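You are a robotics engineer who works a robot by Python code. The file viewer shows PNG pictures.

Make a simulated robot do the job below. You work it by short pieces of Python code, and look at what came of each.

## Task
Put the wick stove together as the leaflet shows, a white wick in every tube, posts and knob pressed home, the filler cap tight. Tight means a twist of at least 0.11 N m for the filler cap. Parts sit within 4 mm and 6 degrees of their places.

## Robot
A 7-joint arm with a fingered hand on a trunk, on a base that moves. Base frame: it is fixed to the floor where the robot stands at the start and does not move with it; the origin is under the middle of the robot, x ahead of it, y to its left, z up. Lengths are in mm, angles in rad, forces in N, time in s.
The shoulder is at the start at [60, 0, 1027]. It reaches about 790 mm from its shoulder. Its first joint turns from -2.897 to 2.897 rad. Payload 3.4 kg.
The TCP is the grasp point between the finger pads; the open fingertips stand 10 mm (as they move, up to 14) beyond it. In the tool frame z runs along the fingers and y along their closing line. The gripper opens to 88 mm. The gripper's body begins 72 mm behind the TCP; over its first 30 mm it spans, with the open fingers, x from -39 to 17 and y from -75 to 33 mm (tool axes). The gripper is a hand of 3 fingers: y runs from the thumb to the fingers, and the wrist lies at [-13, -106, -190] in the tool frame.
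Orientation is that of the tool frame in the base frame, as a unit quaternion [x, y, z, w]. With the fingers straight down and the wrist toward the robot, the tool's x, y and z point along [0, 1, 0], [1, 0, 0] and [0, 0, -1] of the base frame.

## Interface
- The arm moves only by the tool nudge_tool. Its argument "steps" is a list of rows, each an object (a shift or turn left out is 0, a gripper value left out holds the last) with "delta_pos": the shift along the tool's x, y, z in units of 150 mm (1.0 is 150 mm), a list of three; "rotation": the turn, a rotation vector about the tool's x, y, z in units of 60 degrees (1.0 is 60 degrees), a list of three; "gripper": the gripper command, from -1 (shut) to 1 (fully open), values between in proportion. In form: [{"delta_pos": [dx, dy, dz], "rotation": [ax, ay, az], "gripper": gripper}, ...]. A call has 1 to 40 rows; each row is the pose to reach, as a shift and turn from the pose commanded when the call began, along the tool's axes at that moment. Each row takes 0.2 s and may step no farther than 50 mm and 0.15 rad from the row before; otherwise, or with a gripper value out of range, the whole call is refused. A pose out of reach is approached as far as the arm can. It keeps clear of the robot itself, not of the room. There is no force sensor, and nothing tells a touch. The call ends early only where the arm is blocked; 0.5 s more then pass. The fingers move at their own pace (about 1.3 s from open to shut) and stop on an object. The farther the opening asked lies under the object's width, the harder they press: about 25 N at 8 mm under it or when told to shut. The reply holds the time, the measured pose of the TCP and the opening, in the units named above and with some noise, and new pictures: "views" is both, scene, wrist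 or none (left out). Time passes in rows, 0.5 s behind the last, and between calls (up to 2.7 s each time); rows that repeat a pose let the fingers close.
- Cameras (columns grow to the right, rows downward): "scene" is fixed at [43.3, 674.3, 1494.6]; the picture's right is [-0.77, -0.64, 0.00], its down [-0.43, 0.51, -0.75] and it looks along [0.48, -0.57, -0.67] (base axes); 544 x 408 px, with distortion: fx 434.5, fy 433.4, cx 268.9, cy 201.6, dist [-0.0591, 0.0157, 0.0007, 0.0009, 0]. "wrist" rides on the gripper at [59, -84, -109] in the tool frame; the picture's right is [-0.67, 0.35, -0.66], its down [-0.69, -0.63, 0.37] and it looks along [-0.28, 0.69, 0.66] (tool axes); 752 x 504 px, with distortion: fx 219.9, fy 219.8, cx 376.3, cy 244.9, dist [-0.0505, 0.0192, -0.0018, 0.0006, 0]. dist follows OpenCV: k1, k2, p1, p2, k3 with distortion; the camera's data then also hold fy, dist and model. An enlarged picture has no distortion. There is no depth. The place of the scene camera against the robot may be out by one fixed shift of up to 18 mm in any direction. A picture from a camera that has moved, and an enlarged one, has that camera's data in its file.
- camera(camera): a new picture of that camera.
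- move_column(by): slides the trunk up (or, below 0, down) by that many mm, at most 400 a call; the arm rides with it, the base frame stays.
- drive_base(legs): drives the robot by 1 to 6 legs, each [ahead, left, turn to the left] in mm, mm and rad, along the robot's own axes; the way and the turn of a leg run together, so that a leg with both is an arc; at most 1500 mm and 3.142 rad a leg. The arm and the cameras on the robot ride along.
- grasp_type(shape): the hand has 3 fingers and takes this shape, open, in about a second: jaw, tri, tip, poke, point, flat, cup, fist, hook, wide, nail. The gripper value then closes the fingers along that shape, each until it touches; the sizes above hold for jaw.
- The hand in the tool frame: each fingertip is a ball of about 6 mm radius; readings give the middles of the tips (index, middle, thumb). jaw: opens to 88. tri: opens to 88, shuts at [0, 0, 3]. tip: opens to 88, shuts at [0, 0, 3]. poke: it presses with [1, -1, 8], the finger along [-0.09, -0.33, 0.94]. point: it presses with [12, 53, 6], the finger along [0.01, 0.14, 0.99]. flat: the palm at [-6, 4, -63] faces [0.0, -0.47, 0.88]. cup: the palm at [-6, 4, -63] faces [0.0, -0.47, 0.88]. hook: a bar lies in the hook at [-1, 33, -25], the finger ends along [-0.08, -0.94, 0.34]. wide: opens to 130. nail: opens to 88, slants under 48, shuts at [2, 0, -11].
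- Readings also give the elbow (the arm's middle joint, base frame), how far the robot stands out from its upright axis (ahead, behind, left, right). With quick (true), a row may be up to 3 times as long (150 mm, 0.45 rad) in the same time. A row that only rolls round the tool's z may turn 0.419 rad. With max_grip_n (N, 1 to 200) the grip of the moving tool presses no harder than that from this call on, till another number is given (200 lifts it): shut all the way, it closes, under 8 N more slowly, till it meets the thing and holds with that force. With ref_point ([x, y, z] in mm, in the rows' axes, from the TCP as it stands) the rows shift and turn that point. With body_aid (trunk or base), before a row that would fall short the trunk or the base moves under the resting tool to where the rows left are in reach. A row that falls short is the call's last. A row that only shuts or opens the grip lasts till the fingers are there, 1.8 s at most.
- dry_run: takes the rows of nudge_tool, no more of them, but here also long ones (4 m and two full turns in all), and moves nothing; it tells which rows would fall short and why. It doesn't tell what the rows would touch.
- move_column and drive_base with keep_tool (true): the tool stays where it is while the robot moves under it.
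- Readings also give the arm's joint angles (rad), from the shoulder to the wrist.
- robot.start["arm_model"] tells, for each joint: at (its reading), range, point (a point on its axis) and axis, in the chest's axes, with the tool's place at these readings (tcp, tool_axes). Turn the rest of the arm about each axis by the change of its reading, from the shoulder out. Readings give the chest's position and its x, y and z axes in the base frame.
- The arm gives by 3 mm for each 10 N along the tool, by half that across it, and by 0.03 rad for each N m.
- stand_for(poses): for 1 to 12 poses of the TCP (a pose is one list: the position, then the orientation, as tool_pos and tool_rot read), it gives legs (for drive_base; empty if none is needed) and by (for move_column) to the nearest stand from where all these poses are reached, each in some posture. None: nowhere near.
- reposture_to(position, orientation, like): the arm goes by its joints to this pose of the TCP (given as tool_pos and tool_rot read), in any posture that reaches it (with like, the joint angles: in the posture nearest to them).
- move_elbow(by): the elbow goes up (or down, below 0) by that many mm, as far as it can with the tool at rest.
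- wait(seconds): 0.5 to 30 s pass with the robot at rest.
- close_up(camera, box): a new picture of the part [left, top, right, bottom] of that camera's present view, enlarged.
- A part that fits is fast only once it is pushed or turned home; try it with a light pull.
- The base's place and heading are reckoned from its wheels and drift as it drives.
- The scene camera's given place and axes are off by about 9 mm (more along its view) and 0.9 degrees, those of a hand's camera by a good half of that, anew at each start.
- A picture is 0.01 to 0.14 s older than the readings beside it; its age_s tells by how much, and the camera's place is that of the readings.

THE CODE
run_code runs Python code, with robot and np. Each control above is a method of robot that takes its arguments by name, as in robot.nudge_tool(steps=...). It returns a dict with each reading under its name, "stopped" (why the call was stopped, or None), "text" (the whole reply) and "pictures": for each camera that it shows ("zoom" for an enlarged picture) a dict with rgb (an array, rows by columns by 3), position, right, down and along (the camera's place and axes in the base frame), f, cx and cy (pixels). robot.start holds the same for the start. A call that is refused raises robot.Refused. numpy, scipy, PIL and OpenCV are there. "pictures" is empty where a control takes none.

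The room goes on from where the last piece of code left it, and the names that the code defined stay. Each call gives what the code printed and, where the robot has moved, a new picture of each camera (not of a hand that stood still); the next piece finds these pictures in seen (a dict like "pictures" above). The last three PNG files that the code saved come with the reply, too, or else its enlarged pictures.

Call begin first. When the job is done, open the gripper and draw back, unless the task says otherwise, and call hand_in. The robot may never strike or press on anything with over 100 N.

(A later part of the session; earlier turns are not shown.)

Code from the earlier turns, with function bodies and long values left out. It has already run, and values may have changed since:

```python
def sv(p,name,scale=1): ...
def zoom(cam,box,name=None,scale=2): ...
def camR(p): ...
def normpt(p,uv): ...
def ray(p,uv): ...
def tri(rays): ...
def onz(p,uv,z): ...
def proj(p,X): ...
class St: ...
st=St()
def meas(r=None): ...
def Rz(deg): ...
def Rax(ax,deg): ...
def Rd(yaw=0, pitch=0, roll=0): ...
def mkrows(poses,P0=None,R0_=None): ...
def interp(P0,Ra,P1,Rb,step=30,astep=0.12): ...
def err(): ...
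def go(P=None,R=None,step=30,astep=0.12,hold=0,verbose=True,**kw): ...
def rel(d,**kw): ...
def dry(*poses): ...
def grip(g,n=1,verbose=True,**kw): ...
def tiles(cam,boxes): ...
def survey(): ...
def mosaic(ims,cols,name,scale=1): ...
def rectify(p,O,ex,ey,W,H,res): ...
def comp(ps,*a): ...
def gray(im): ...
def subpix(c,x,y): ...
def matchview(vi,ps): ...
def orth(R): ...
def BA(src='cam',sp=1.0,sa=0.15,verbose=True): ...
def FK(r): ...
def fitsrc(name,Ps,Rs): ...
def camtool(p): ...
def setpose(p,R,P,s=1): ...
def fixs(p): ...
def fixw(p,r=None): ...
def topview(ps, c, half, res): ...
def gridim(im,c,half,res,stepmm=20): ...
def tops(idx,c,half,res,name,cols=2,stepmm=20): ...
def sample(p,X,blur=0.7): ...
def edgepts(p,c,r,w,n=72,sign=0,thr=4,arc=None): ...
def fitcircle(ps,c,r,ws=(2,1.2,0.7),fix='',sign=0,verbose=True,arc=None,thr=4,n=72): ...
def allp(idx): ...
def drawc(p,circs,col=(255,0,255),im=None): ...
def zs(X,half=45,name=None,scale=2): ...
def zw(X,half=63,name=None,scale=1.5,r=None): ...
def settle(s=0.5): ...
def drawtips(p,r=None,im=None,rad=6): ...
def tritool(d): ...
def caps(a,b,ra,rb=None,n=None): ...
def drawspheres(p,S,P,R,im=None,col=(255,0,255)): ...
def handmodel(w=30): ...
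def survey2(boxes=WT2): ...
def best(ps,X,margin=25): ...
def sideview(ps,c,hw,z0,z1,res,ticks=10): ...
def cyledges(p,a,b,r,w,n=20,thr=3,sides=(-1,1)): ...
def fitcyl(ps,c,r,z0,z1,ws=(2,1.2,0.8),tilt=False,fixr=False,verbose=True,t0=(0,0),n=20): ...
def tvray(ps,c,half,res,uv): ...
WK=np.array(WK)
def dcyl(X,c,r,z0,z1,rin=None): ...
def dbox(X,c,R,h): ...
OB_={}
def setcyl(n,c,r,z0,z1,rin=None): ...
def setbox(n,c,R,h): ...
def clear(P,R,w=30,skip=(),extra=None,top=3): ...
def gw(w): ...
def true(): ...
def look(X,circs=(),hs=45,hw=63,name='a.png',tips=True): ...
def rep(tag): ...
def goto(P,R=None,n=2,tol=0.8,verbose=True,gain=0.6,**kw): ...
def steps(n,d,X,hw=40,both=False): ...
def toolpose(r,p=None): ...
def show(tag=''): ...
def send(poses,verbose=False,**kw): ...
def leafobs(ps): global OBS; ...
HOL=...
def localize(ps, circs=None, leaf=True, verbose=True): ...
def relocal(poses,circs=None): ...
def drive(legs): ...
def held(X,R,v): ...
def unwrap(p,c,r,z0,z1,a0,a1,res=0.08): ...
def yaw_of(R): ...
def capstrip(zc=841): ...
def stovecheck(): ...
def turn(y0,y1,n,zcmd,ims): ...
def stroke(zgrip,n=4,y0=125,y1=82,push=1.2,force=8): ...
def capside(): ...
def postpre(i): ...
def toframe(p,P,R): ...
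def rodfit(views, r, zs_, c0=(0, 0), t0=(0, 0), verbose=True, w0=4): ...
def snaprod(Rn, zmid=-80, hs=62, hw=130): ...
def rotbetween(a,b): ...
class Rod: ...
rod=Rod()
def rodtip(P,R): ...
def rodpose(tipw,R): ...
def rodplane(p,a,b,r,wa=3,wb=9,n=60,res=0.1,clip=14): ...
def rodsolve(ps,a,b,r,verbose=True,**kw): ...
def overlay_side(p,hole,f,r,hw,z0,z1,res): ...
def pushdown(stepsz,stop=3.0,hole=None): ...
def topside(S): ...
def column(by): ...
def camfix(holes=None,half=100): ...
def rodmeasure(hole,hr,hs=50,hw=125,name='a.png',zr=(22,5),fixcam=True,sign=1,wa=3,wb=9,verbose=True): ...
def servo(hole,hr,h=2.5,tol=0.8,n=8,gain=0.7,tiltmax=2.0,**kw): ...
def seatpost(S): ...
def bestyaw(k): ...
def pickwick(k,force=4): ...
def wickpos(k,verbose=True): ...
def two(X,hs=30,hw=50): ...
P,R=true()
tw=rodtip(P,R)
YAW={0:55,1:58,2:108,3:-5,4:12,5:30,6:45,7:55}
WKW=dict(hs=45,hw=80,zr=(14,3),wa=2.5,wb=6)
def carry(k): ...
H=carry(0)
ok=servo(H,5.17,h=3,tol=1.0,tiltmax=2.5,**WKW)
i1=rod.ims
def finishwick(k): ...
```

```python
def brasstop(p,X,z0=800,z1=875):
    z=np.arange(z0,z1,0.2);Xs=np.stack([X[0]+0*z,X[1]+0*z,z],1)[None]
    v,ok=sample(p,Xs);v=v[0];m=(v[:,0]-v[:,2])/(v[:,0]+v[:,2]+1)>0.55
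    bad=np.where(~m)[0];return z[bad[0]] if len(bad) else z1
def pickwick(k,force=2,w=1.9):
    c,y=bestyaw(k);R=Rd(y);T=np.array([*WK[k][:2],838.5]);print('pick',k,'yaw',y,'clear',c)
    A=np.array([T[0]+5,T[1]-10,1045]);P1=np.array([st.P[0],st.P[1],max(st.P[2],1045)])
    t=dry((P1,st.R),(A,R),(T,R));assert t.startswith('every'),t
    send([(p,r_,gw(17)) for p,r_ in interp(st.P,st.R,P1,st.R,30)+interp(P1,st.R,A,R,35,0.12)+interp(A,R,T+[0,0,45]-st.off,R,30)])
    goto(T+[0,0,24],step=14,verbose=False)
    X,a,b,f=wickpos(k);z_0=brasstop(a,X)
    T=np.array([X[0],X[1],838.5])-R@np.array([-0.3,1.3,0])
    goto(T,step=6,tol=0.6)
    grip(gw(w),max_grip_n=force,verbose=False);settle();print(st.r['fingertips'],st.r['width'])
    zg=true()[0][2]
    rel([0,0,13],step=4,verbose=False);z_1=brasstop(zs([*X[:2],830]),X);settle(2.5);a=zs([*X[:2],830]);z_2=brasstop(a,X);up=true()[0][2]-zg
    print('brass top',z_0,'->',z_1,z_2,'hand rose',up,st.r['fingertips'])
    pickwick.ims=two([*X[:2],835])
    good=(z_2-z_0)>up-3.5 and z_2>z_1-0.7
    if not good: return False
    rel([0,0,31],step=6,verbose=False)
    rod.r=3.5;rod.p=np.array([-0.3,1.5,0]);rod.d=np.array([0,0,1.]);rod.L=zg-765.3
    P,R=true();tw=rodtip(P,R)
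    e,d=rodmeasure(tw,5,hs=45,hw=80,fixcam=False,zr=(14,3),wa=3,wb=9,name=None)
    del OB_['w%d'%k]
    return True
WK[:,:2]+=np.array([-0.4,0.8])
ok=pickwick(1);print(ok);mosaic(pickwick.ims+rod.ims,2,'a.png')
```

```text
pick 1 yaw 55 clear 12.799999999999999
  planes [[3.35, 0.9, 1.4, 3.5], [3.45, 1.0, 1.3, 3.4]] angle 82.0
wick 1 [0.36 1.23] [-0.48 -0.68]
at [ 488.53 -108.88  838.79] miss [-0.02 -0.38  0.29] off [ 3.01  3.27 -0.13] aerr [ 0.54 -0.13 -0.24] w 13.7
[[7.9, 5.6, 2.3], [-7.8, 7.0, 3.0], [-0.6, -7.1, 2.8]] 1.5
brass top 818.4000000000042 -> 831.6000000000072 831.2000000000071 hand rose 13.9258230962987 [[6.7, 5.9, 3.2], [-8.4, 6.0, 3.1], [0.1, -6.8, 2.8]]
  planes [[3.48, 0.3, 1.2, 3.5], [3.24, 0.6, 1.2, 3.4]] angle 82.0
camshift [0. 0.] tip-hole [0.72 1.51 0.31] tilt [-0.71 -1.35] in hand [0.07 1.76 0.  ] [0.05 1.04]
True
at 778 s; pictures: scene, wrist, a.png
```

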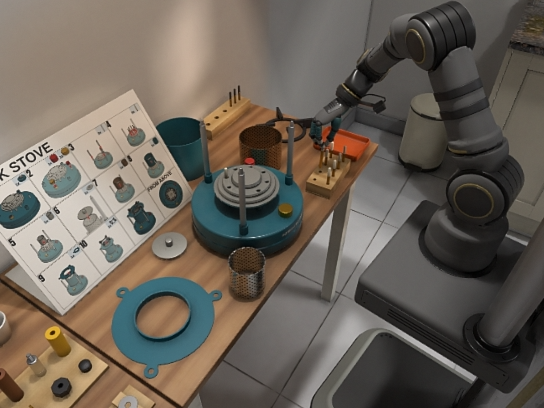

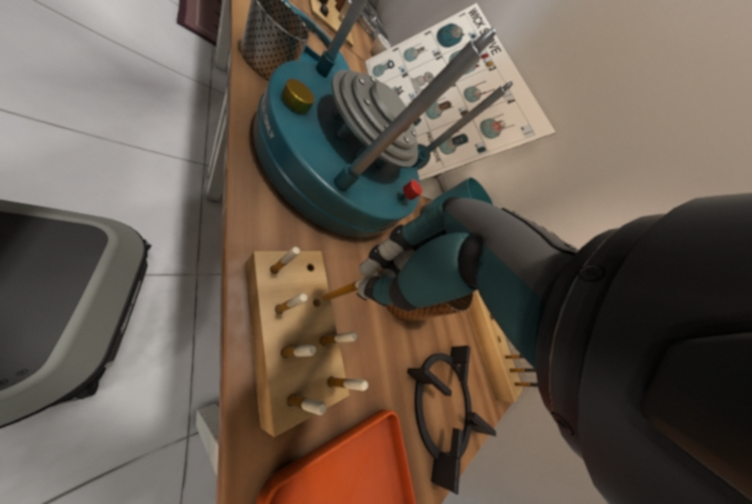

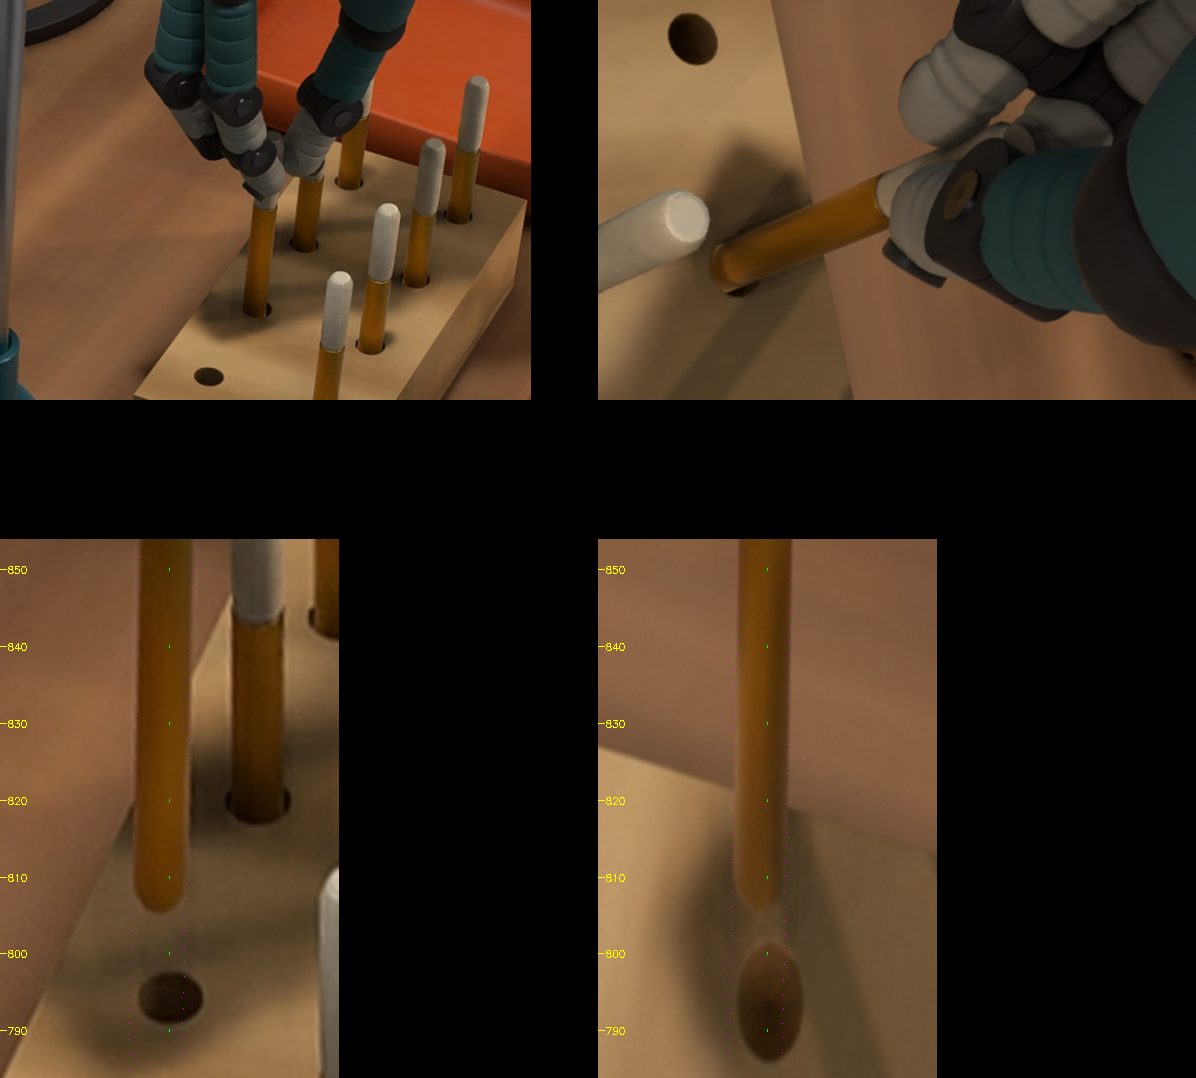

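```python
def holeclear(k,y):
    return min(clear([*HOL[k][:2],z],Rd(y),14,skip=('boss','burner3','burner2','burner','W%d'%k),top=1)[0] for z in (911,925,945,965,990,1020))
def placewick(k,**kw):
    print('hole',k,'clear',holeclear(k,YAW[k]));assert holeclear(k,YAW[k])[0]>5
    H=carry(k);rod.L+=0.8
    ok=servo(H,5.17,h=3.5,tol=1.0,tiltmax=2.5,**dict(WKW,**kw));i1=rod.ims
    if not ok: mosaic(i1,2,'a.png');raise RuntimeError('servo')
    rel([0,0,-12],step=4,verbose=False)
    e,d=rodmeasure(H,5.17,name=None,verbose=False,**dict(WKW,zr=(14,14)));i2=rod.ims
    if np.hypot(*e[:2])>2.2 or np.degrees(np.hypot(*d[:2]))>4: mosaic(i1+i2,4,'a.png');raise RuntimeError('not in')
    i3=finishwick(k)
    return i1+i2[:1]+i3[:2]
ims=placewick(1);mosaic(ims,5,'a.png')
```

```text
hole 1 clear (8.2, 'W0')
elbow [244.0, 44.8, 1243.8] tips [[6.7, 5.9, 3.2], [-8.4, 6.0, 3.1], [0.1, -6.8, 2.8]]
camshift [ 0.   -0.69] tip-hole [ 0.59 -1.87 10.34] tilt [-0.25  0.97] in hand [ 0.11  2.2  -0.  ] [-0.58 -0.04]
camshift [ 0.11 -0.52] tip-hole [ 0.14 -0.35  3.94] tilt [-0.33  0.61] in hand [-0.    1.69  0.  ] [-0.44  0.3 ]
camshift [-0.26 -0.8 ] tip-hole [ 0.14  0.28 -5.49] tilt [0.59 0.74] in hand [-0.8   2.61 -0.  ] [ 0.25 -0.31]
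down [586.04 108.03 910.59] dev [1.3  0.2  1.39] [[6.7, 5.9, 3.2], [-8.4, 6.0, 3.1], [0.1, -6.8, 2.8]]
at 791 s; pictures: scene, wrist, a.png
```

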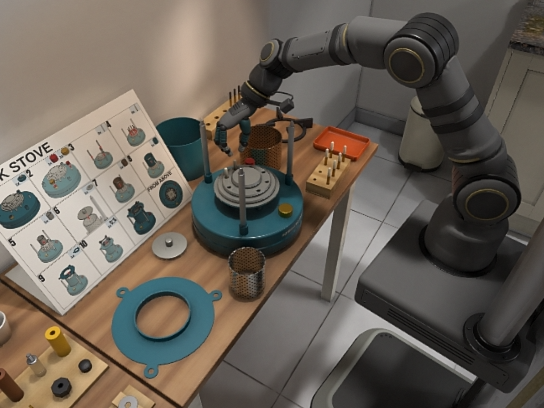

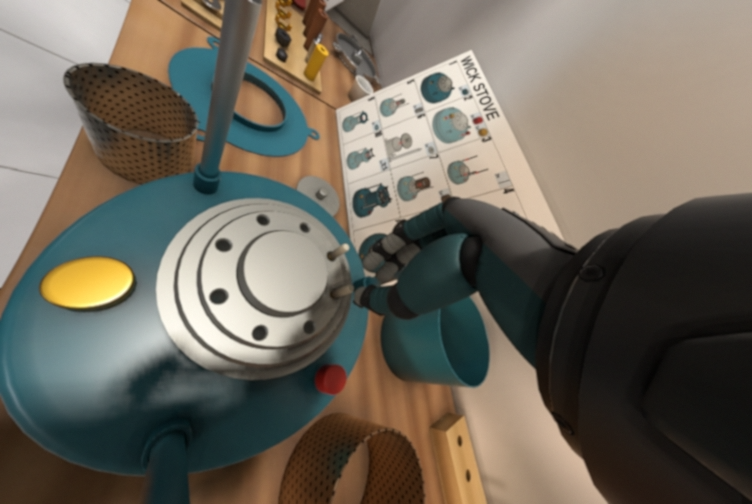

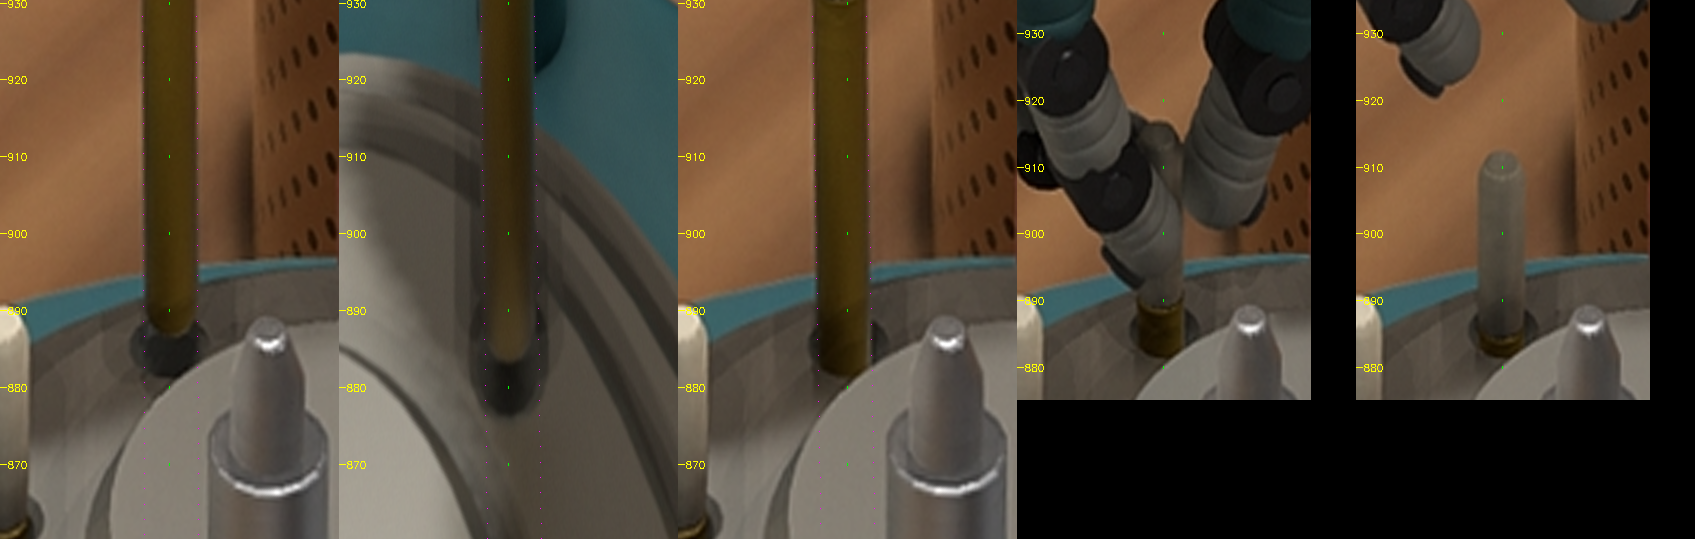

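```python
import inspect
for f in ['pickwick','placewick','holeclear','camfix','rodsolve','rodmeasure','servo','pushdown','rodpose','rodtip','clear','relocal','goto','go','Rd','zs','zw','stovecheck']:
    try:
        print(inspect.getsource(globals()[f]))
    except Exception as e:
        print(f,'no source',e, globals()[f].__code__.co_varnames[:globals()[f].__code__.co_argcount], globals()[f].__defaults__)
print(YAW)
for j in range(2,8):
    print(j,[(y,round(float(holeclear(j,y)),1)) for y in range(-60,181,15)])
```

```text
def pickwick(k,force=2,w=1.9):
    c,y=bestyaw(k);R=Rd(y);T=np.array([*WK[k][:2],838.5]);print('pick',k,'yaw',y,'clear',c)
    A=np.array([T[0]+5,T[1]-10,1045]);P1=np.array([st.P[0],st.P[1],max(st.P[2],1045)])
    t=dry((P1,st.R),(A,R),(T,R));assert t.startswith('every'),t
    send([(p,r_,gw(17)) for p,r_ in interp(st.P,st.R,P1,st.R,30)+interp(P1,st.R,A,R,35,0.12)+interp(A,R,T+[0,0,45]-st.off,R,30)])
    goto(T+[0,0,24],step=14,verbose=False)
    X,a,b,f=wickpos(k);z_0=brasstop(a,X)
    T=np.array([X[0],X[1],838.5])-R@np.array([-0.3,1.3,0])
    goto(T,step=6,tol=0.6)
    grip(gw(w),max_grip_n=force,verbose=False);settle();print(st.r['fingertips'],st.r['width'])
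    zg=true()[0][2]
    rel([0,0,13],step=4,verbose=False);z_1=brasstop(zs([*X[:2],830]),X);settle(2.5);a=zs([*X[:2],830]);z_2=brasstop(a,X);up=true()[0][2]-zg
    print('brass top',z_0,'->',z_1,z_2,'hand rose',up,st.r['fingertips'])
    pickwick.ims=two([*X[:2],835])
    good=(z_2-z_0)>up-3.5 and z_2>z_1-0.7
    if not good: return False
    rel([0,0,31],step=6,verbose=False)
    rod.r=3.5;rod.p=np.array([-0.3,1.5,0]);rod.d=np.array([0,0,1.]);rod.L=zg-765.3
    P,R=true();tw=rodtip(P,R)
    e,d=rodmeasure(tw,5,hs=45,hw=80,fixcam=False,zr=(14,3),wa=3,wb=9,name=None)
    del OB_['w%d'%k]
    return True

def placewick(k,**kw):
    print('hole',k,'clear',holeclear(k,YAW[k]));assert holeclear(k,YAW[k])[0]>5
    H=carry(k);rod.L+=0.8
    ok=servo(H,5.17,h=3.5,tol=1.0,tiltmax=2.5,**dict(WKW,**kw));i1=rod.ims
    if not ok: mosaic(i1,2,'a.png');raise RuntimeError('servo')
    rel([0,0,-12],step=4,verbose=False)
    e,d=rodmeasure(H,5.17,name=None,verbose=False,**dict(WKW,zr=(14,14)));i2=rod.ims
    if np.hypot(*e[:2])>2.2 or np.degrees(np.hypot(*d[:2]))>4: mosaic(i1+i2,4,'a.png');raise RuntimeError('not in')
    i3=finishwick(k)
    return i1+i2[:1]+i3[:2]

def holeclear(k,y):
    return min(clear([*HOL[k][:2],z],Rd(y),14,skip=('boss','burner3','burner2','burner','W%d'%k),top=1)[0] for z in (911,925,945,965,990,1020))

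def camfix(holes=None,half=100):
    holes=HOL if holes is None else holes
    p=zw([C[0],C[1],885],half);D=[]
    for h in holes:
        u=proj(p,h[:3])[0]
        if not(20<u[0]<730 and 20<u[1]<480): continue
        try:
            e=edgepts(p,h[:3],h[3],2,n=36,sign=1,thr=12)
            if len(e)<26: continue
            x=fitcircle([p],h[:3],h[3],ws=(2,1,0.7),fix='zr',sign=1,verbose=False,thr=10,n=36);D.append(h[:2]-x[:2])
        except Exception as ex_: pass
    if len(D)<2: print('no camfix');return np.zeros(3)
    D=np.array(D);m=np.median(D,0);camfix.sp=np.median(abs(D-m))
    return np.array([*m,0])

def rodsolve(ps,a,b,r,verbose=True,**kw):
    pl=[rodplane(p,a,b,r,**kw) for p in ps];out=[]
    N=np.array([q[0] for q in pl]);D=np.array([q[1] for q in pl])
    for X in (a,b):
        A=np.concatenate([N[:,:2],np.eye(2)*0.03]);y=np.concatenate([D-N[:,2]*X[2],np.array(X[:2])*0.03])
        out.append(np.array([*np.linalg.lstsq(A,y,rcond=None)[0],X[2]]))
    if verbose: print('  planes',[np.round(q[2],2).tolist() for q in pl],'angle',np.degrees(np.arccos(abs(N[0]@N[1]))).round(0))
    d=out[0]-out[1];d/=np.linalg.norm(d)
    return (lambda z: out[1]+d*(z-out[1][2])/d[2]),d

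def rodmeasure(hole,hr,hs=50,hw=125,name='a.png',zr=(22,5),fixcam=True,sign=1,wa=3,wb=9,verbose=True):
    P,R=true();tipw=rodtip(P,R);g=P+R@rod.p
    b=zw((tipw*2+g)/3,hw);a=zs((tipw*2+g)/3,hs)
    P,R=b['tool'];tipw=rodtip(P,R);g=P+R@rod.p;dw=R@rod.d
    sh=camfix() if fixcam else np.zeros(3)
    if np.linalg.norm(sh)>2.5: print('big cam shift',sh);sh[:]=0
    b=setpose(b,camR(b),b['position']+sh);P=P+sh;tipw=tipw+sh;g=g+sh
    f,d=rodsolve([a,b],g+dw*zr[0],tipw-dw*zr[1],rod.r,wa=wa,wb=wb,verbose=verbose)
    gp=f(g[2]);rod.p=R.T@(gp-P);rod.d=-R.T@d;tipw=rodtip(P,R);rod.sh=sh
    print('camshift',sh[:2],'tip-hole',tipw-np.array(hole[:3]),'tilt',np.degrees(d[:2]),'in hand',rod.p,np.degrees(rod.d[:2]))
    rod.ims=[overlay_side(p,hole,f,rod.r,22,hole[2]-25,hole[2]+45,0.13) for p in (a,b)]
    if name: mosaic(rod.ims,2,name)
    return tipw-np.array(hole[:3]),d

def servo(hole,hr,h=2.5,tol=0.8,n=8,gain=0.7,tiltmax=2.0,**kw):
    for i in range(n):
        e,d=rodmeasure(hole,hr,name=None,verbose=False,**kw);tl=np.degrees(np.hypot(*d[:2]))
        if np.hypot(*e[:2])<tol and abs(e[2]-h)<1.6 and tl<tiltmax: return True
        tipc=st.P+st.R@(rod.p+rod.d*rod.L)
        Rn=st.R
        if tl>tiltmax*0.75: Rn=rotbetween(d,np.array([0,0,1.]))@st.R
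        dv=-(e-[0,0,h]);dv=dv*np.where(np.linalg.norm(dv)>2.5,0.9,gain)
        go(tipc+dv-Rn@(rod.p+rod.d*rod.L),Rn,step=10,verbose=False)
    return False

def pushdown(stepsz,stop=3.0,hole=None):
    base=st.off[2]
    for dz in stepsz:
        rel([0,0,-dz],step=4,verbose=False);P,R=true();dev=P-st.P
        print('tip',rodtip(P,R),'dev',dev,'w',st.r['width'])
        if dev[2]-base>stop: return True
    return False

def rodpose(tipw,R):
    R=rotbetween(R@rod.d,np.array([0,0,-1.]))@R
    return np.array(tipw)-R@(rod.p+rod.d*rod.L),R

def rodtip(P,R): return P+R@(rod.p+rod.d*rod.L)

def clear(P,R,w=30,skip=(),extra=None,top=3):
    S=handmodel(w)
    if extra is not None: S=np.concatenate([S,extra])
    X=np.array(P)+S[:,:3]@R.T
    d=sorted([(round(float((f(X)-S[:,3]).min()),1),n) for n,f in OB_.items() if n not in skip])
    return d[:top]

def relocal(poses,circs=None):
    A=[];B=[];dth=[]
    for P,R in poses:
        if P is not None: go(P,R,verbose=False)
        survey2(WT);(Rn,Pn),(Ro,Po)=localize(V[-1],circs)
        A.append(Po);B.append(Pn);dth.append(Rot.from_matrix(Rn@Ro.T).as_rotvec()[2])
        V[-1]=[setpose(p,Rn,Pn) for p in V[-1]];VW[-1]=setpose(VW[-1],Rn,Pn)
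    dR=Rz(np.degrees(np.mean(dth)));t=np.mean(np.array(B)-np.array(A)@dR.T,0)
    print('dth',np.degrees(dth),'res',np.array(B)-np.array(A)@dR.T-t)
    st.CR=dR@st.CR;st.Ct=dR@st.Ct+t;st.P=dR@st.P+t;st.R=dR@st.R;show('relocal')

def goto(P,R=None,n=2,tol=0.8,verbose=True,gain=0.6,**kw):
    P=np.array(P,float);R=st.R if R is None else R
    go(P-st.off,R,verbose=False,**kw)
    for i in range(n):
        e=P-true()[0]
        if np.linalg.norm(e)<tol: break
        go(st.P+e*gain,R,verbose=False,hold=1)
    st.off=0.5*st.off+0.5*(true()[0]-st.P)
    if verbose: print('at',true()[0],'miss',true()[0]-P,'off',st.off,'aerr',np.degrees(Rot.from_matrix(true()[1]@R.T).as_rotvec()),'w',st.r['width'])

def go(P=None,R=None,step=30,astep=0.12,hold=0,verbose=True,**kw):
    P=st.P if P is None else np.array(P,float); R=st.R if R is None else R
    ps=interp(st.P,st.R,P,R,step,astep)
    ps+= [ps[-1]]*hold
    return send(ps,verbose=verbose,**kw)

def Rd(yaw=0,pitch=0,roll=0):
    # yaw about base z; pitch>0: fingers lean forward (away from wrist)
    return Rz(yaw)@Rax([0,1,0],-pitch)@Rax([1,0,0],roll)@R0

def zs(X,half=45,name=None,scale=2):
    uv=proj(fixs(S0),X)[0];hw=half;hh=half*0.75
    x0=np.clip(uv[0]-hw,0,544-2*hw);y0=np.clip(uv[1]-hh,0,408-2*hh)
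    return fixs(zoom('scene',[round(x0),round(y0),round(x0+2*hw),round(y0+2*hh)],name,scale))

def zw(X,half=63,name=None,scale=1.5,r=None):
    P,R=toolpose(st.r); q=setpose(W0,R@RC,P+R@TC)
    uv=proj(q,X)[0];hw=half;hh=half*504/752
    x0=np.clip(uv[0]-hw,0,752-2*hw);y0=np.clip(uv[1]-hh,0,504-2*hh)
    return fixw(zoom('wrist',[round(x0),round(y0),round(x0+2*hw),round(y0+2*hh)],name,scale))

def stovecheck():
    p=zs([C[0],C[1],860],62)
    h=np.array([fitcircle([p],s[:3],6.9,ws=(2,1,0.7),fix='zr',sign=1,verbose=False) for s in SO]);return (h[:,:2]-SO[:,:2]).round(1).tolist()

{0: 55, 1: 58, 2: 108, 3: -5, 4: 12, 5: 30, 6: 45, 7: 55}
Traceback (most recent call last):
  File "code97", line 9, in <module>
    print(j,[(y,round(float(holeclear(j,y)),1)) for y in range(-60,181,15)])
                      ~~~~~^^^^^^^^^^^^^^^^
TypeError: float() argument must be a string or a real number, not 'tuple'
at 791 s; pictures: none, as the robot has not moved
```

```python
print(WKW)
for j in range(2,8):
    print(j,[(y,holeclear(j,y)) for y in range(-60,181,15)])
```

```text
{'hs': 45, 'hw': 80, 'zr': (14, 3), 'wa': 2.5, 'wb': 6}
2 [(-60, (21.9, 'W1')), (-45, (22.9, 'W1')), (-30, (19.1, 'W1')), (-15, (15.3, 'W1')), (0, (11.2, 'W1')), (15, (5.0, 'P2')), (30, (1.7, 'P2')), (45, (4.2, 'P2')), (60, (2.8, 'W1')), (75, (2.4, 'W1')), (90, (5.8, 'W1')), (105, (10.7, 'W1')), (120, (15.3, 'W1')), (135, (19.0, 'W1')), (150, (22.8, 'W1')), (165, (22.0, 'W1')), (180, (15.2, 'P0'))]
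3 [(-60, (28.9, 'P2')), (-45, (24.3, 'P1')), (-30, (18.3, 'P1')), (-15, (28.3, 'P2')), (0, (20.7, 'P2')), (15, (10.5, 'P2')), (30, (2.5, 'P2')), (45, (-1.8, 'P2')), (60, (-2.5, 'P2')), (75, (1.2, 'P2')), (90, (9.9, 'P2')), (105, (21.6, 'P2')), (120, (31.5, 'P2')), (135, (38.6, 'P2')), (150, (42.3, 'P2')), (165, (41.1, 'W1')), (180, (34.3, 'P2'))]
4 [(-60, (19.9, 'P1')), (-45, (8.0, 'P1')), (-30, (12.7, 'P1')), (-15, (33.4, 'P1')), (0, (42.7, 'W1')), (15, (35.4, 'P2')), (30, (22.0, 'P2')), (45, (9.2, 'P2')), (60, (0.7, 'P2')), (75, (-3.8, 'P2')), (90, (-2.1, 'P2')), (105, (6.3, 'P2')), (120, (17.1, 'P2')), (135, (21.6, 'P2')), (150, (35.7, 'P2')), (165, (53.6, 'P2')), (180, (48.5, 'P0'))]
5 [(-60, (3.9, 'P1')), (-45, (15.7, 'P1')), (-30, (19.4, 'P1')), (-15, (31.4, 'P1')), (0, (42.7, 'W0')), (15, (38.9, 'W0')), (30, (39.6, 'W0')), (45, (34.4, 'P2')), (60, (25.5, 'P2')), (75, (20.3, 'P2')), (90, (22.3, 'P2')), (105, (22.4, 'P2')), (120, (8.2, 'P2')), (135, (11.1, 'P2')), (150, (30.6, 'P2')), (165, (42.4, 'P1')), (180, (46.1, 'P1'))]
6 [(-60, (-2.9, 'P1')), (-45, (-2.4, 'P1')), (-30, (3.0, 'P1')), (-15, (13.0, 'P1')), (0, (23.2, 'W0')), (15, (26.0, 'W0')), (30, (31.9, 'W0')), (45, (39.2, 'W0')), (60, (38.8, 'P1')), (75, (32.1, 'P1')), (90, (26.1, 'P1')), (105, (21.8, 'P1')), (120, (18.7, 'P2')), (135, (11.7, 'P1')), (150, (10.3, 'P1')), (165, (15.4, 'P1')), (180, (24.4, 'P1'))]
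7 [(-60, (5.6, 'P1')), (-45, (1.0, 'P1')), (-30, (2.8, 'W0')), (-15, (2.4, 'W0')), (0, (5.8, 'W0')), (15, (10.7, 'W0')), (30, (15.3, 'W0')), (45, (19.0, 'W0')), (60, (22.8, 'W0')), (75, (22.0, 'W0')), (90, (17.7, 'W0')), (105, (13.4, 'W0')), (120, (9.4, 'W0')), (135, (7.1, 'W0')), (150, (7.0, 'W0')), (165, (9.3, 'W0')), (180, (13.2, 'W0'))]
at 791 s; pictures: none, as the robot has not moved
```

```python
YAW[2]=115
for z in (911,960,1045): print(dry(([*HOL[2][:2],z],Rd(115))))
ok=pickwick(2);print(ok);mosaic(pickwick.ims+(rod.ims if ok else []),4,'a.png')
```

```text
every row is in reach
fingertips at the last pose, as now bent (base frame): [[556.0, 93.0, 909.0], [569.0, 99.0, 909.0], [574.0, 72.0, 909.0]]
every row is in reach
fingertips at the last pose, as now bent (base frame): [[556.0, 93.0, 958.0], [568.0, 99.0, 958.0], [573.0, 71.0, 958.0]]
every row is in reach
fingertips at the last pose, as now bent (base frame): [[555.0, 92.0, 1043.0], [568.0, 98.0, 1043.0], [573.0, 71.0, 1043.0]]
pick 2 yaw 60 clear 12.950000000000001
  planes [[3.35, 1.1, 1.3, 3.5], [3.62, 1.3, 1.2, 3.5]] angle 88.0
wick 2 [0.35 1.64] [-0.34 -0.01]
at [ 495.66 -143.45  838.13] miss [ 0.3   0.12 -0.37] off [ 2.59  3.42 -0.17] aerr [ 0.02 -0.3  -0.11] w 14.8
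[[7.2, 5.7, 3.1], [-6.7, 8.4, 4.4], [0.4, -7.1, 2.9]] 0.2
brass top 818.8000000000043 -> 831.000000000007 830.600000000007 hand rose 13.330890779965216 [[7.2, 5.7, 3.1], [-6.7, 8.4, 4.4], [0.4, -7.1, 2.9]]
  planes [[3.34, 0.3, -2.7, 3.6], [3.37, 0.3, -1.3, 3.4]] angle 87.0
camshift [0. 0.] tip-hole [-1.24 -2.25  0.15] tilt [1.59 2.79] in hand [-0.23  2.73  0.  ] [ 0.15 -3.41]
True
at 806 s; pictures: scene, wrist
```

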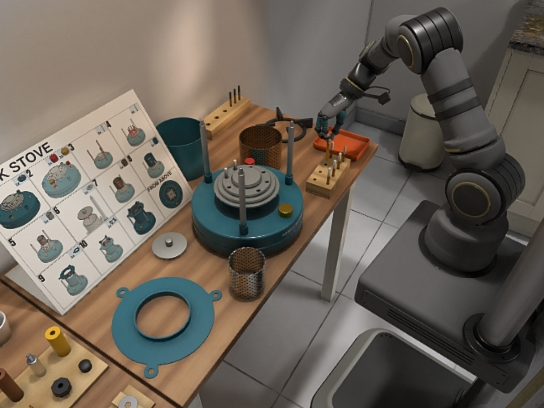

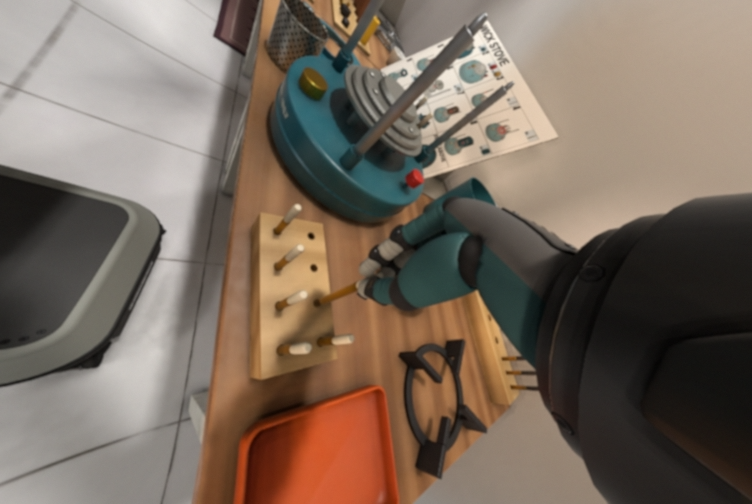

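```python
ims=placewick(2);mosaic(ims,5,'a.png')
```

```text
hole 2 clear (13.8, 'W1')
Traceback (most recent call last):
  File "code100", line 1, in <module>
    ims=placewick(2);mosaic(ims,5,'a.png')
  File "code96", line 6, in placewick
    H=carry(k);rod.L+=0.8
  File "code93", line 8, in carry
    t=dry((st.P*[1,1,0]+[0,0,1092],st.R),([Pn[0],Pn[1],1092],Rn),(Pn-[0,0,60],Rn));assert t.startswith('every'),t
                                                                                          ~~~~~~~~~~~~^^^^^^^^^
AssertionError: would fall short: row 2 (row 2: joint 6 at its end (1 is at the shoulder); short by 20.0 mm and 0.087 rad; another posture of the arm reaches the last pose; with body_aid the robot looks for a place from which the rows are in reach)
fingertips at the last pose, as now bent (base frame): [[560.0, 84.0, 906.0], [572.0, 92.0, 905.0], [572.0, 76.0, 905.0]]
at 806 s; pictures: scene, wrist
```

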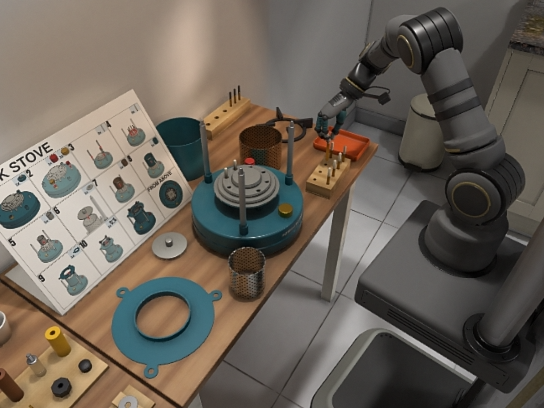

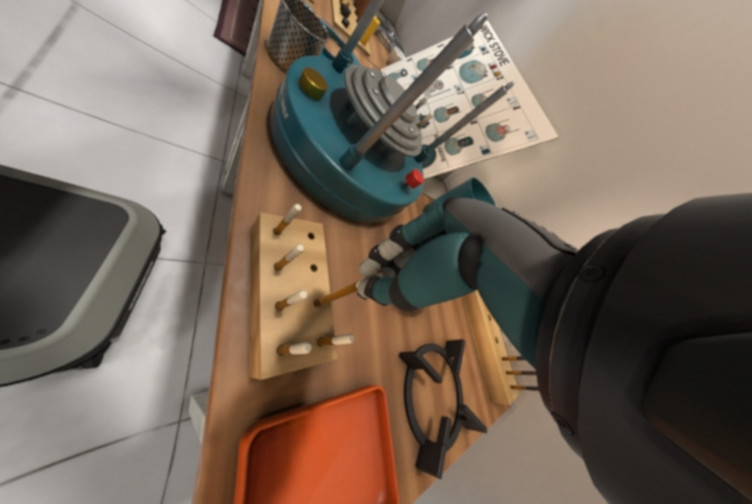

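```python
print(st.r['text'])
for y in (100,108,115):
    Pn,Rn=rodpose(HOL[2][:3]+[0,0,10],Rd(y))
    for z in (1030,1045,1060,1092):
        print(y,z,dry((st.P*[1,1,0]+[0,0,z],st.R),([Pn[0],Pn[1],z],Rn),(Pn,Rn),(Pn-[0,0,60],Rn)).split('\n')[0])
print(HOL)
```

```text
t: 806.0
tool_pos: [494.0, -143.5, 882.0]
tool_rot: [0.259, 0.966, 0.001, 0.003]
width: 0.0
shape: tri
fingertips: [[7.2, 5.7, 3.1], [-6.7, 8.4, 4.4], [0.4, -7.1, 2.9]]
joint angles: [0.119, 0.623, -0.614, 1.693, 1.052, 1.286, -2.22]
elbow: [265.8, -37.5, 1224.6]
joints allow a turn about the tool's z of: [1.396, -2.094]
trunk travel left (down, up): [-502.0, 88.0]
robot x, y, heading: [42.1, 1.4, 0.0]
stands out: [490.0, 268.0, 252.0, 299.0]
chest position: [38.3, 2.1, 1029.1]
chest axes: [[1.0, 0.001, 0.0001], [-0.001, 1.0, -0.0002], [-0.0001, 0.0002, 1.0]]
100 1030 every row is in reach
100 1045 every row is in reach
100 1060 every row is in reach
100 1092 every row is in reach
108 1030 every row is in reach
108 1045 every row is in reach
108 1060 every row is in reach
108 1092 every row is in reach
115 1030 every row is in reach
115 1045 every row is in reach
115 1060 every row is in reach
115 1092 would fall short: row 2 (row 2: joint 6 at its end (1 is at the shoulder); short by 20.0 mm and 0.087 rad; another posture of the arm reaches the last pose; with body_aid the robot looks for a place from which the rows are in reach)
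[array([581.88, 143.46, 885.33,   5.17]), array([586.61, 108.57, 885.33,   5.17]), array([565.28,  80.56, 885.33,   5.17]), array([530.39,  75.83, 885.33,   5.17]), array([502.38,  97.16, 885.33,   5.17]), array([497.65, 132.04, 885.33,   5.17]), array([518.98, 160.06, 885.33,   5.17]), array([553.86, 164.79, 885.33,   5.17])]
at 806 s; pictures: scene, wrist
```

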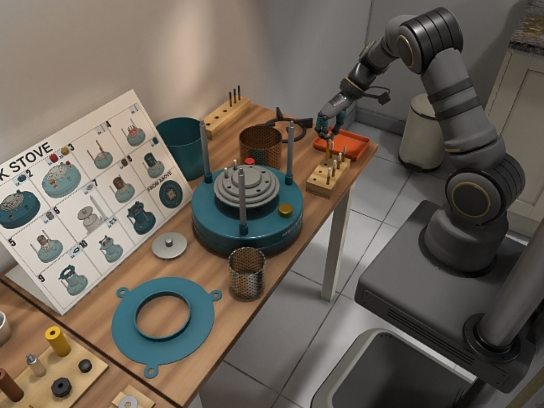

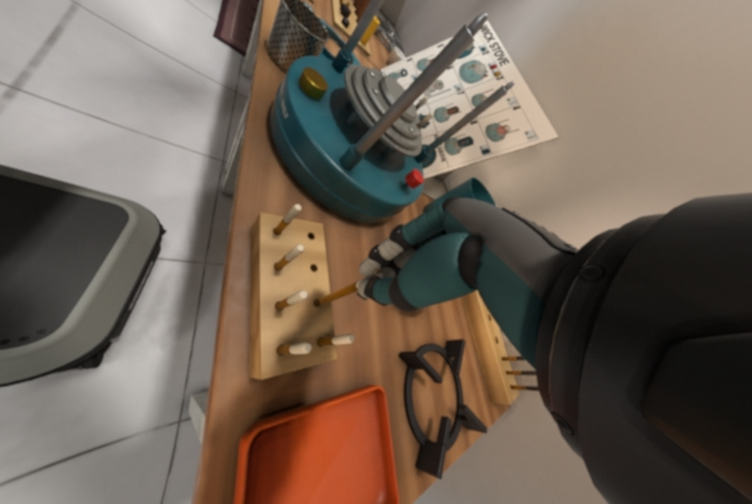

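```python
YAW[2]=108
ims=placewick(2);mosaic(ims,5,'a.png')
```

```text
hole 2 clear (11.6, 'W1')
elbow [307.7, 16.5, 1189.1] tips [[7.2, 5.7, 3.1], [-6.6, 6.0, 3.8], [0.4, -7.1, 2.9]]
camshift [ 0.65 -0.98] tip-hole [0.86 0.2  9.89] tilt [ 0.5  -0.28] in hand [-0.99  2.49 -0.01] [ 0.75 -3.04]
camshift [ 0.37 -0.31] tip-hole [-0.84  0.38  3.9 ] tilt [ 0.99 -1.24] in hand [-1.08  1.63 -0.06] [ 0.85 -2.08]
camshift [ 0.49 -0.68] tip-hole [-0.69 -0.07 -7.88] tilt [ 0.6 -0.5] in hand [-0.9   2.57 -0.  ] [ 0.62 -2.9 ]
down [565.76  79.94 911.12] dev [ 0.5   0.71 -0.44] [[7.2, 5.7, 3.1], [-6.6, 6.0, 3.8], [0.4, -7.1, 2.9]]
at 819 s; pictures: scene, wrist, a.png
```

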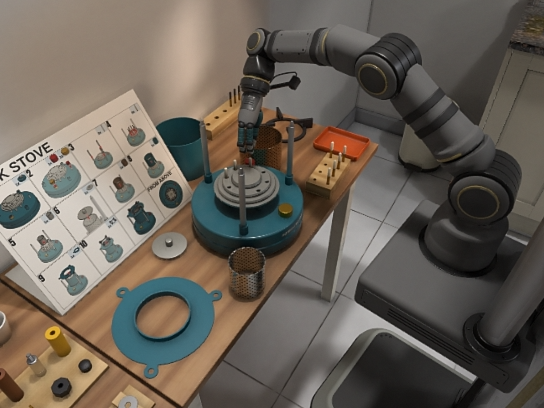

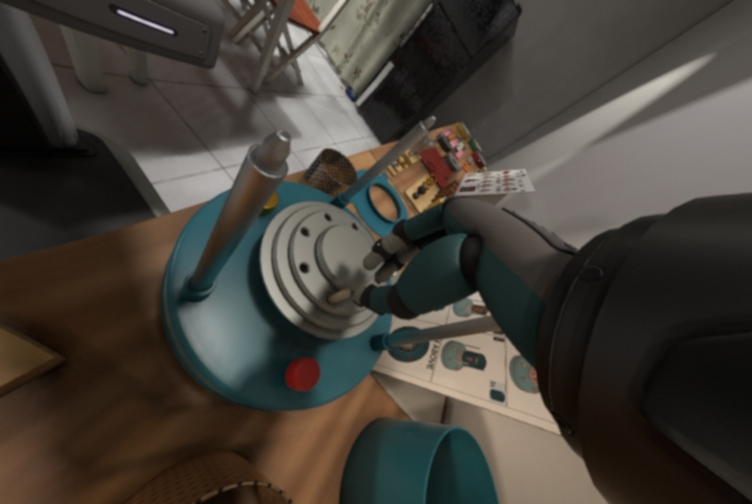

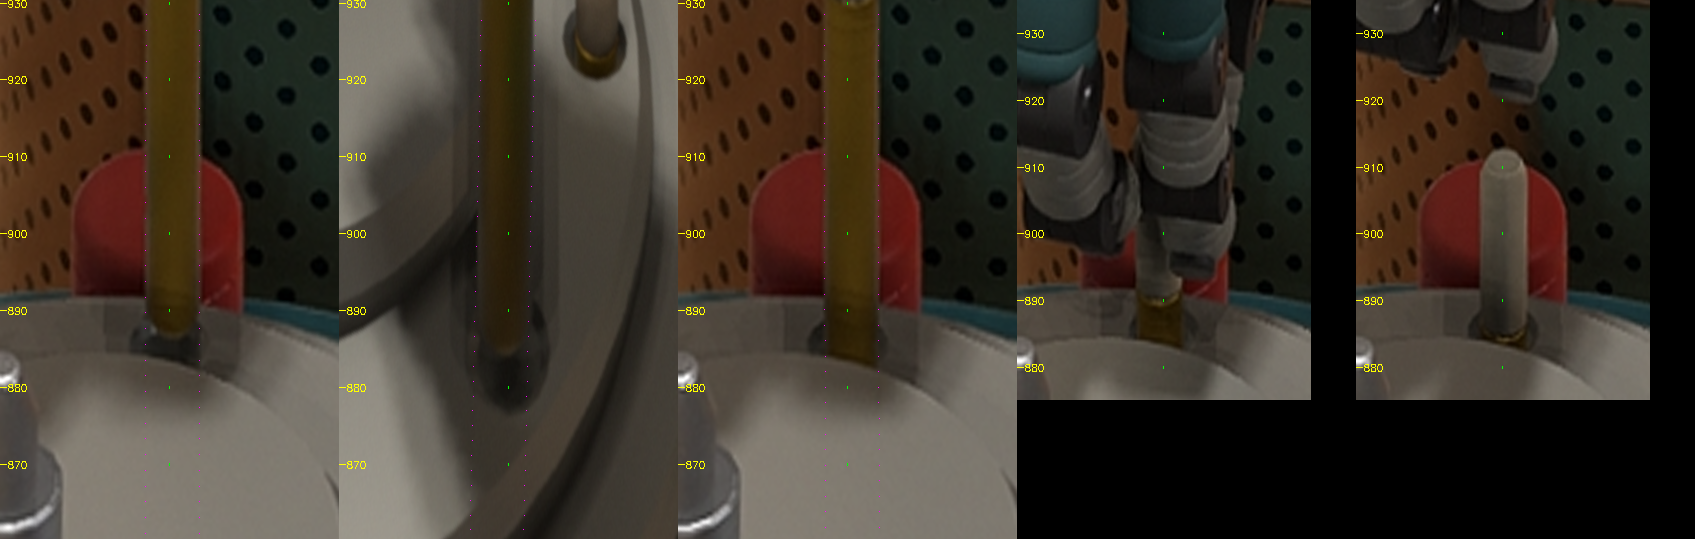

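```python
def carry(k):
    H=HOL[k][:3].copy()
    Pn,Rn=rodpose(H+[0,0,10],Rd(YAW[k]));_,Rc=rodpose(H+[0,0,10],Rd(min(YAW[k],100)))
    t=dry((st.P*[1,1,0]+[0,0,1092],st.R),([Pn[0],Pn[1],1092],Rc),(Pn+[0,0,25],Rn),(Pn-[0,0,60],Rn));assert t.startswith('every'),t
    P1=np.array([st.P[0],st.P[1]-5,1092]);P2=np.array([Pn[0],Pn[1],1092])-st.off;P3=Pn+[0,0,25]-st.off
    send(interp(st.P,st.R,P1,st.R,28)+interp(P1,st.R,P2,Rc,28,0.12)+interp(P2,Rc,P3,Rn,22,0.1))
    goto(Pn,Rn,step=12,n=1,verbose=False);print('elbow',st.r['elbow'],'tips',st.r['fingertips'])
    return H
print([(y,holeclear(3,y)) for y in range(100,140,5)])
YAW[3]=118
for z in (911,960,1000): print(dry(([*HOL[3][:2],z],Rd(118))).split('\n')[0])
ok=pickwick(3);print(ok);mosaic(pickwick.ims,2,'a.png')
```

```text
[(100, (17.2, 'P2')), (105, (21.6, 'P2')), (110, (24.1, 'W2')), (115, (23.4, 'W2')), (120, (22.0, 'W2')), (125, (20.6, 'W2')), (130, (19.2, 'W2')), (135, (17.7, 'W2'))]
every row is in reach
every row is in reach
every row is in reach
pick 3 yaw 75 clear 19.1
  planes [[3.45, 1.4, 1.5, 3.6], [3.49, -0.2, 0.0, 3.4]] angle 78.0
wick 3 [1.18 0.77] [ 0.03 -0.37]
at [ 503.99 -180.59  838.08] miss [ 0.62 -0.35 -0.42] off [ 1.9   3.54 -0.17] aerr [ 0.51 -0.12 -0.22] w 14.8
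[[6.8, 7.9, 3.6], [-7.0, 6.3, 2.1], [0.0, -6.3, 2.3]] 1.4
brass top 817.600000000004 -> 829.2000000000066 829.4000000000067 hand rose 12.4703056167466 [[6.8, 7.9, 3.6], [-7.4, 4.4, 2.4], [1.0, -8.3, 3.7]]
  planes [[3.53, -0.8, -1.2, 3.6], [3.4, 0.8, -2.5, 3.4]] angle 73.0
camshift [0. 0.] tip-hole [ 0.36 -3.48  0.28] tilt [-1.53  2.83] in hand [1.23 2.07 0.01] [-2.23 -2.88]
True
at 834 s; pictures: scene, wrist, a.png
```

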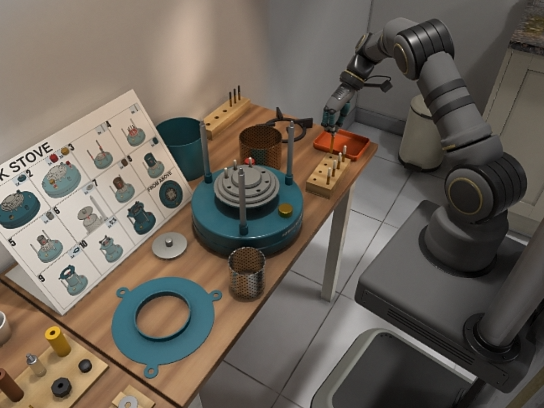

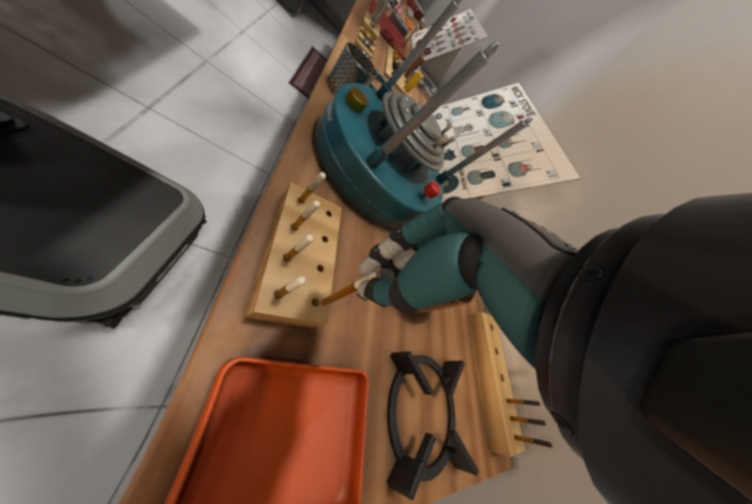

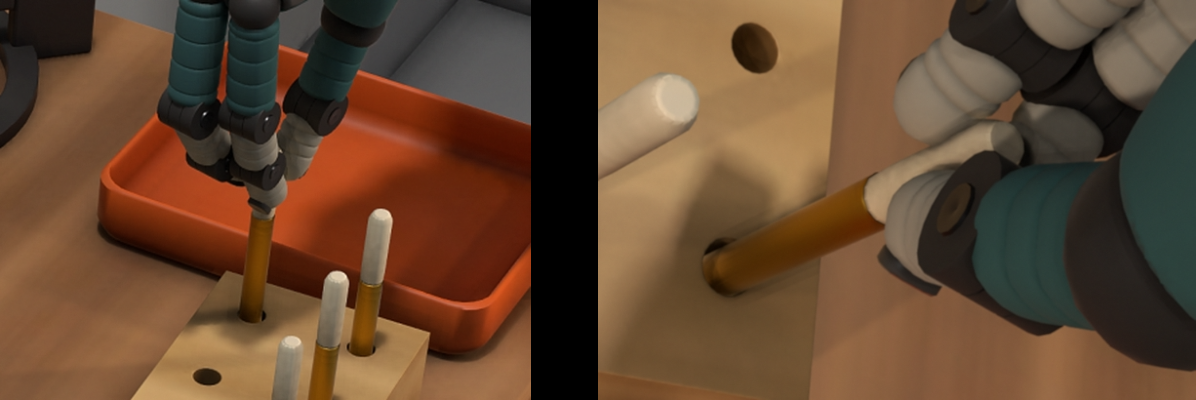

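```python
ims=placewick(3);mosaic(ims,5,'a.png')
```

```text
hole 3 clear (22.6, 'W2')
elbow [296.5, 15.3, 1198.8] tips [[6.8, 7.9, 3.6], [-6.3, 5.8, 3.0], [1.0, -8.3, 3.7]]
camshift [ 0.46 -0.83] tip-hole [ 0.39 -0.79  9.08] tilt [-0.18  0.6 ] in hand [1.38 2.05 0.01] [-1.82 -3.83]
camshift [ 0.01 -0.61] tip-hole [ 0.59 -0.12  4.48] tilt [-0.29  0.77] in hand [1.24 2.36 0.02] [-1.86 -3.98]
camshift [ 0.62 -0.56] tip-hole [ 0.75 -0.44 -8.28] tilt [0.01 0.48] in hand [ 1.23  1.84 -0.01] [-1.78 -3.62]
down [531.65  75.93 912.8 ] dev [0.77 0.37 0.56] [[6.8, 7.9, 3.6], [-6.7, 5.2, 2.6], [1.0, -8.3, 3.7]]
at 847 s; pictures: scene, wrist, a.png
```

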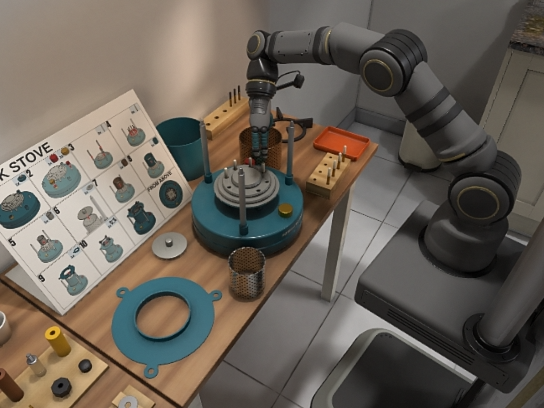

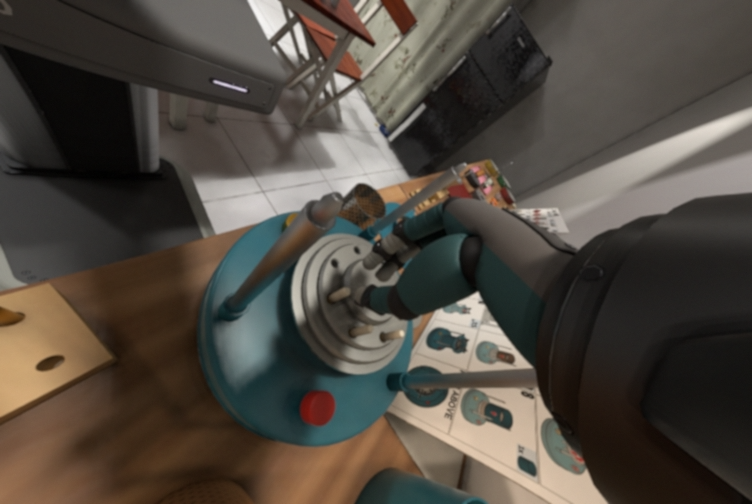

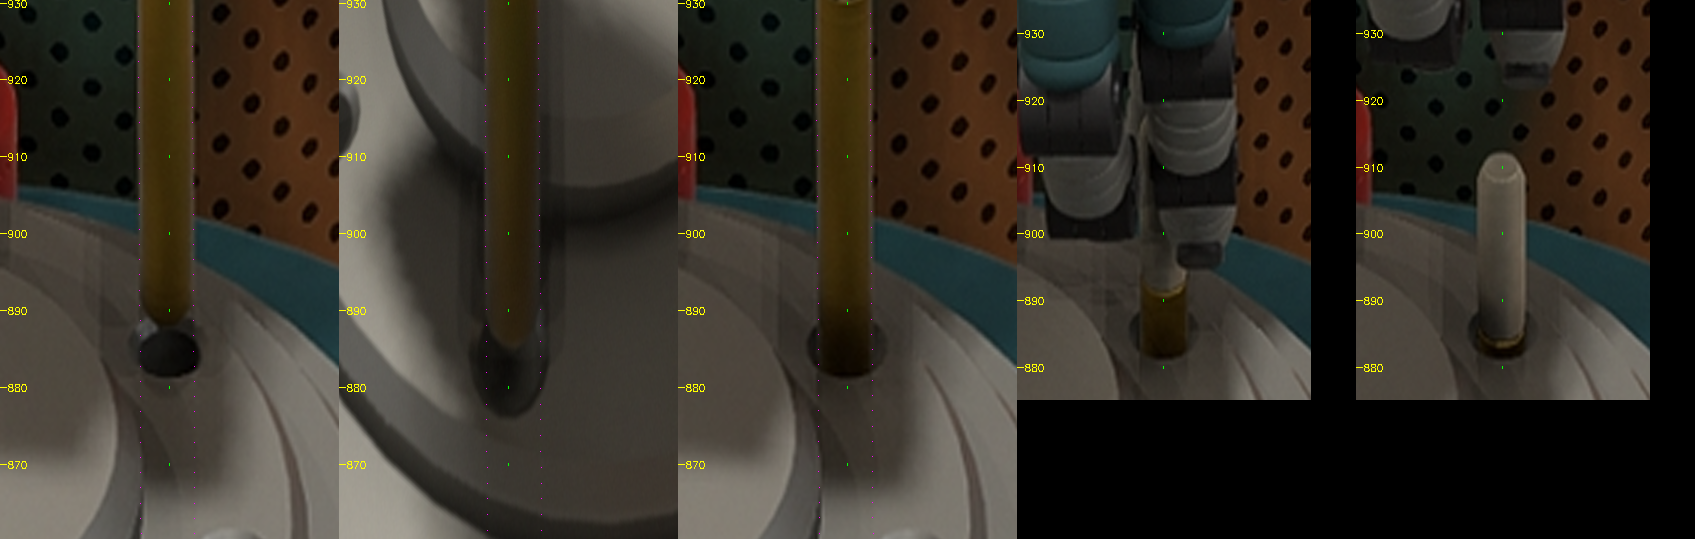

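```python
print([(y,holeclear(4,y)) for y in range(10,50,5)])
YAW[4]=33
ok=pickwick(4);print(ok);mosaic(pickwick.ims,2,'a.png')
```

```text
[(10, (8.9, 'W3')), (15, (10.7, 'W3')), (20, (12.2, 'W3')), (25, (13.8, 'W3')), (30, (15.3, 'W3')), (35, (16.5, 'W3')), (40, (12.6, 'P2')), (45, (9.2, 'P2'))]
pick 4 yaw 40 clear 19.85
  planes [[3.31, 1.0, 0.9, 3.5], [3.5, -0.2, -0.1, 3.5]] angle 68.0
wick 4 [ 1.17 -0.06] [ 0.24 -0.12]
at [446.82 -80.83 839.79] miss [0.06 0.09 1.29] off [2.09 4.22 0.01] aerr [ 0.3  -0.22 -0.05] w 15.2
[[7.2, 6.3, 3.4], [-8.1, 8.7, 2.6], [0.0, -6.5, 1.9]] 3.4
brass top 817.2000000000039 -> 829.4000000000067 828.6000000000065 hand rose 11.533380691148977 [[7.2, 6.3, 3.4], [-8.3, 6.4, 3.1], [-0.2, -7.2, 2.5]]
False
at 861 s; pictures: scene, wrist, a.png
```

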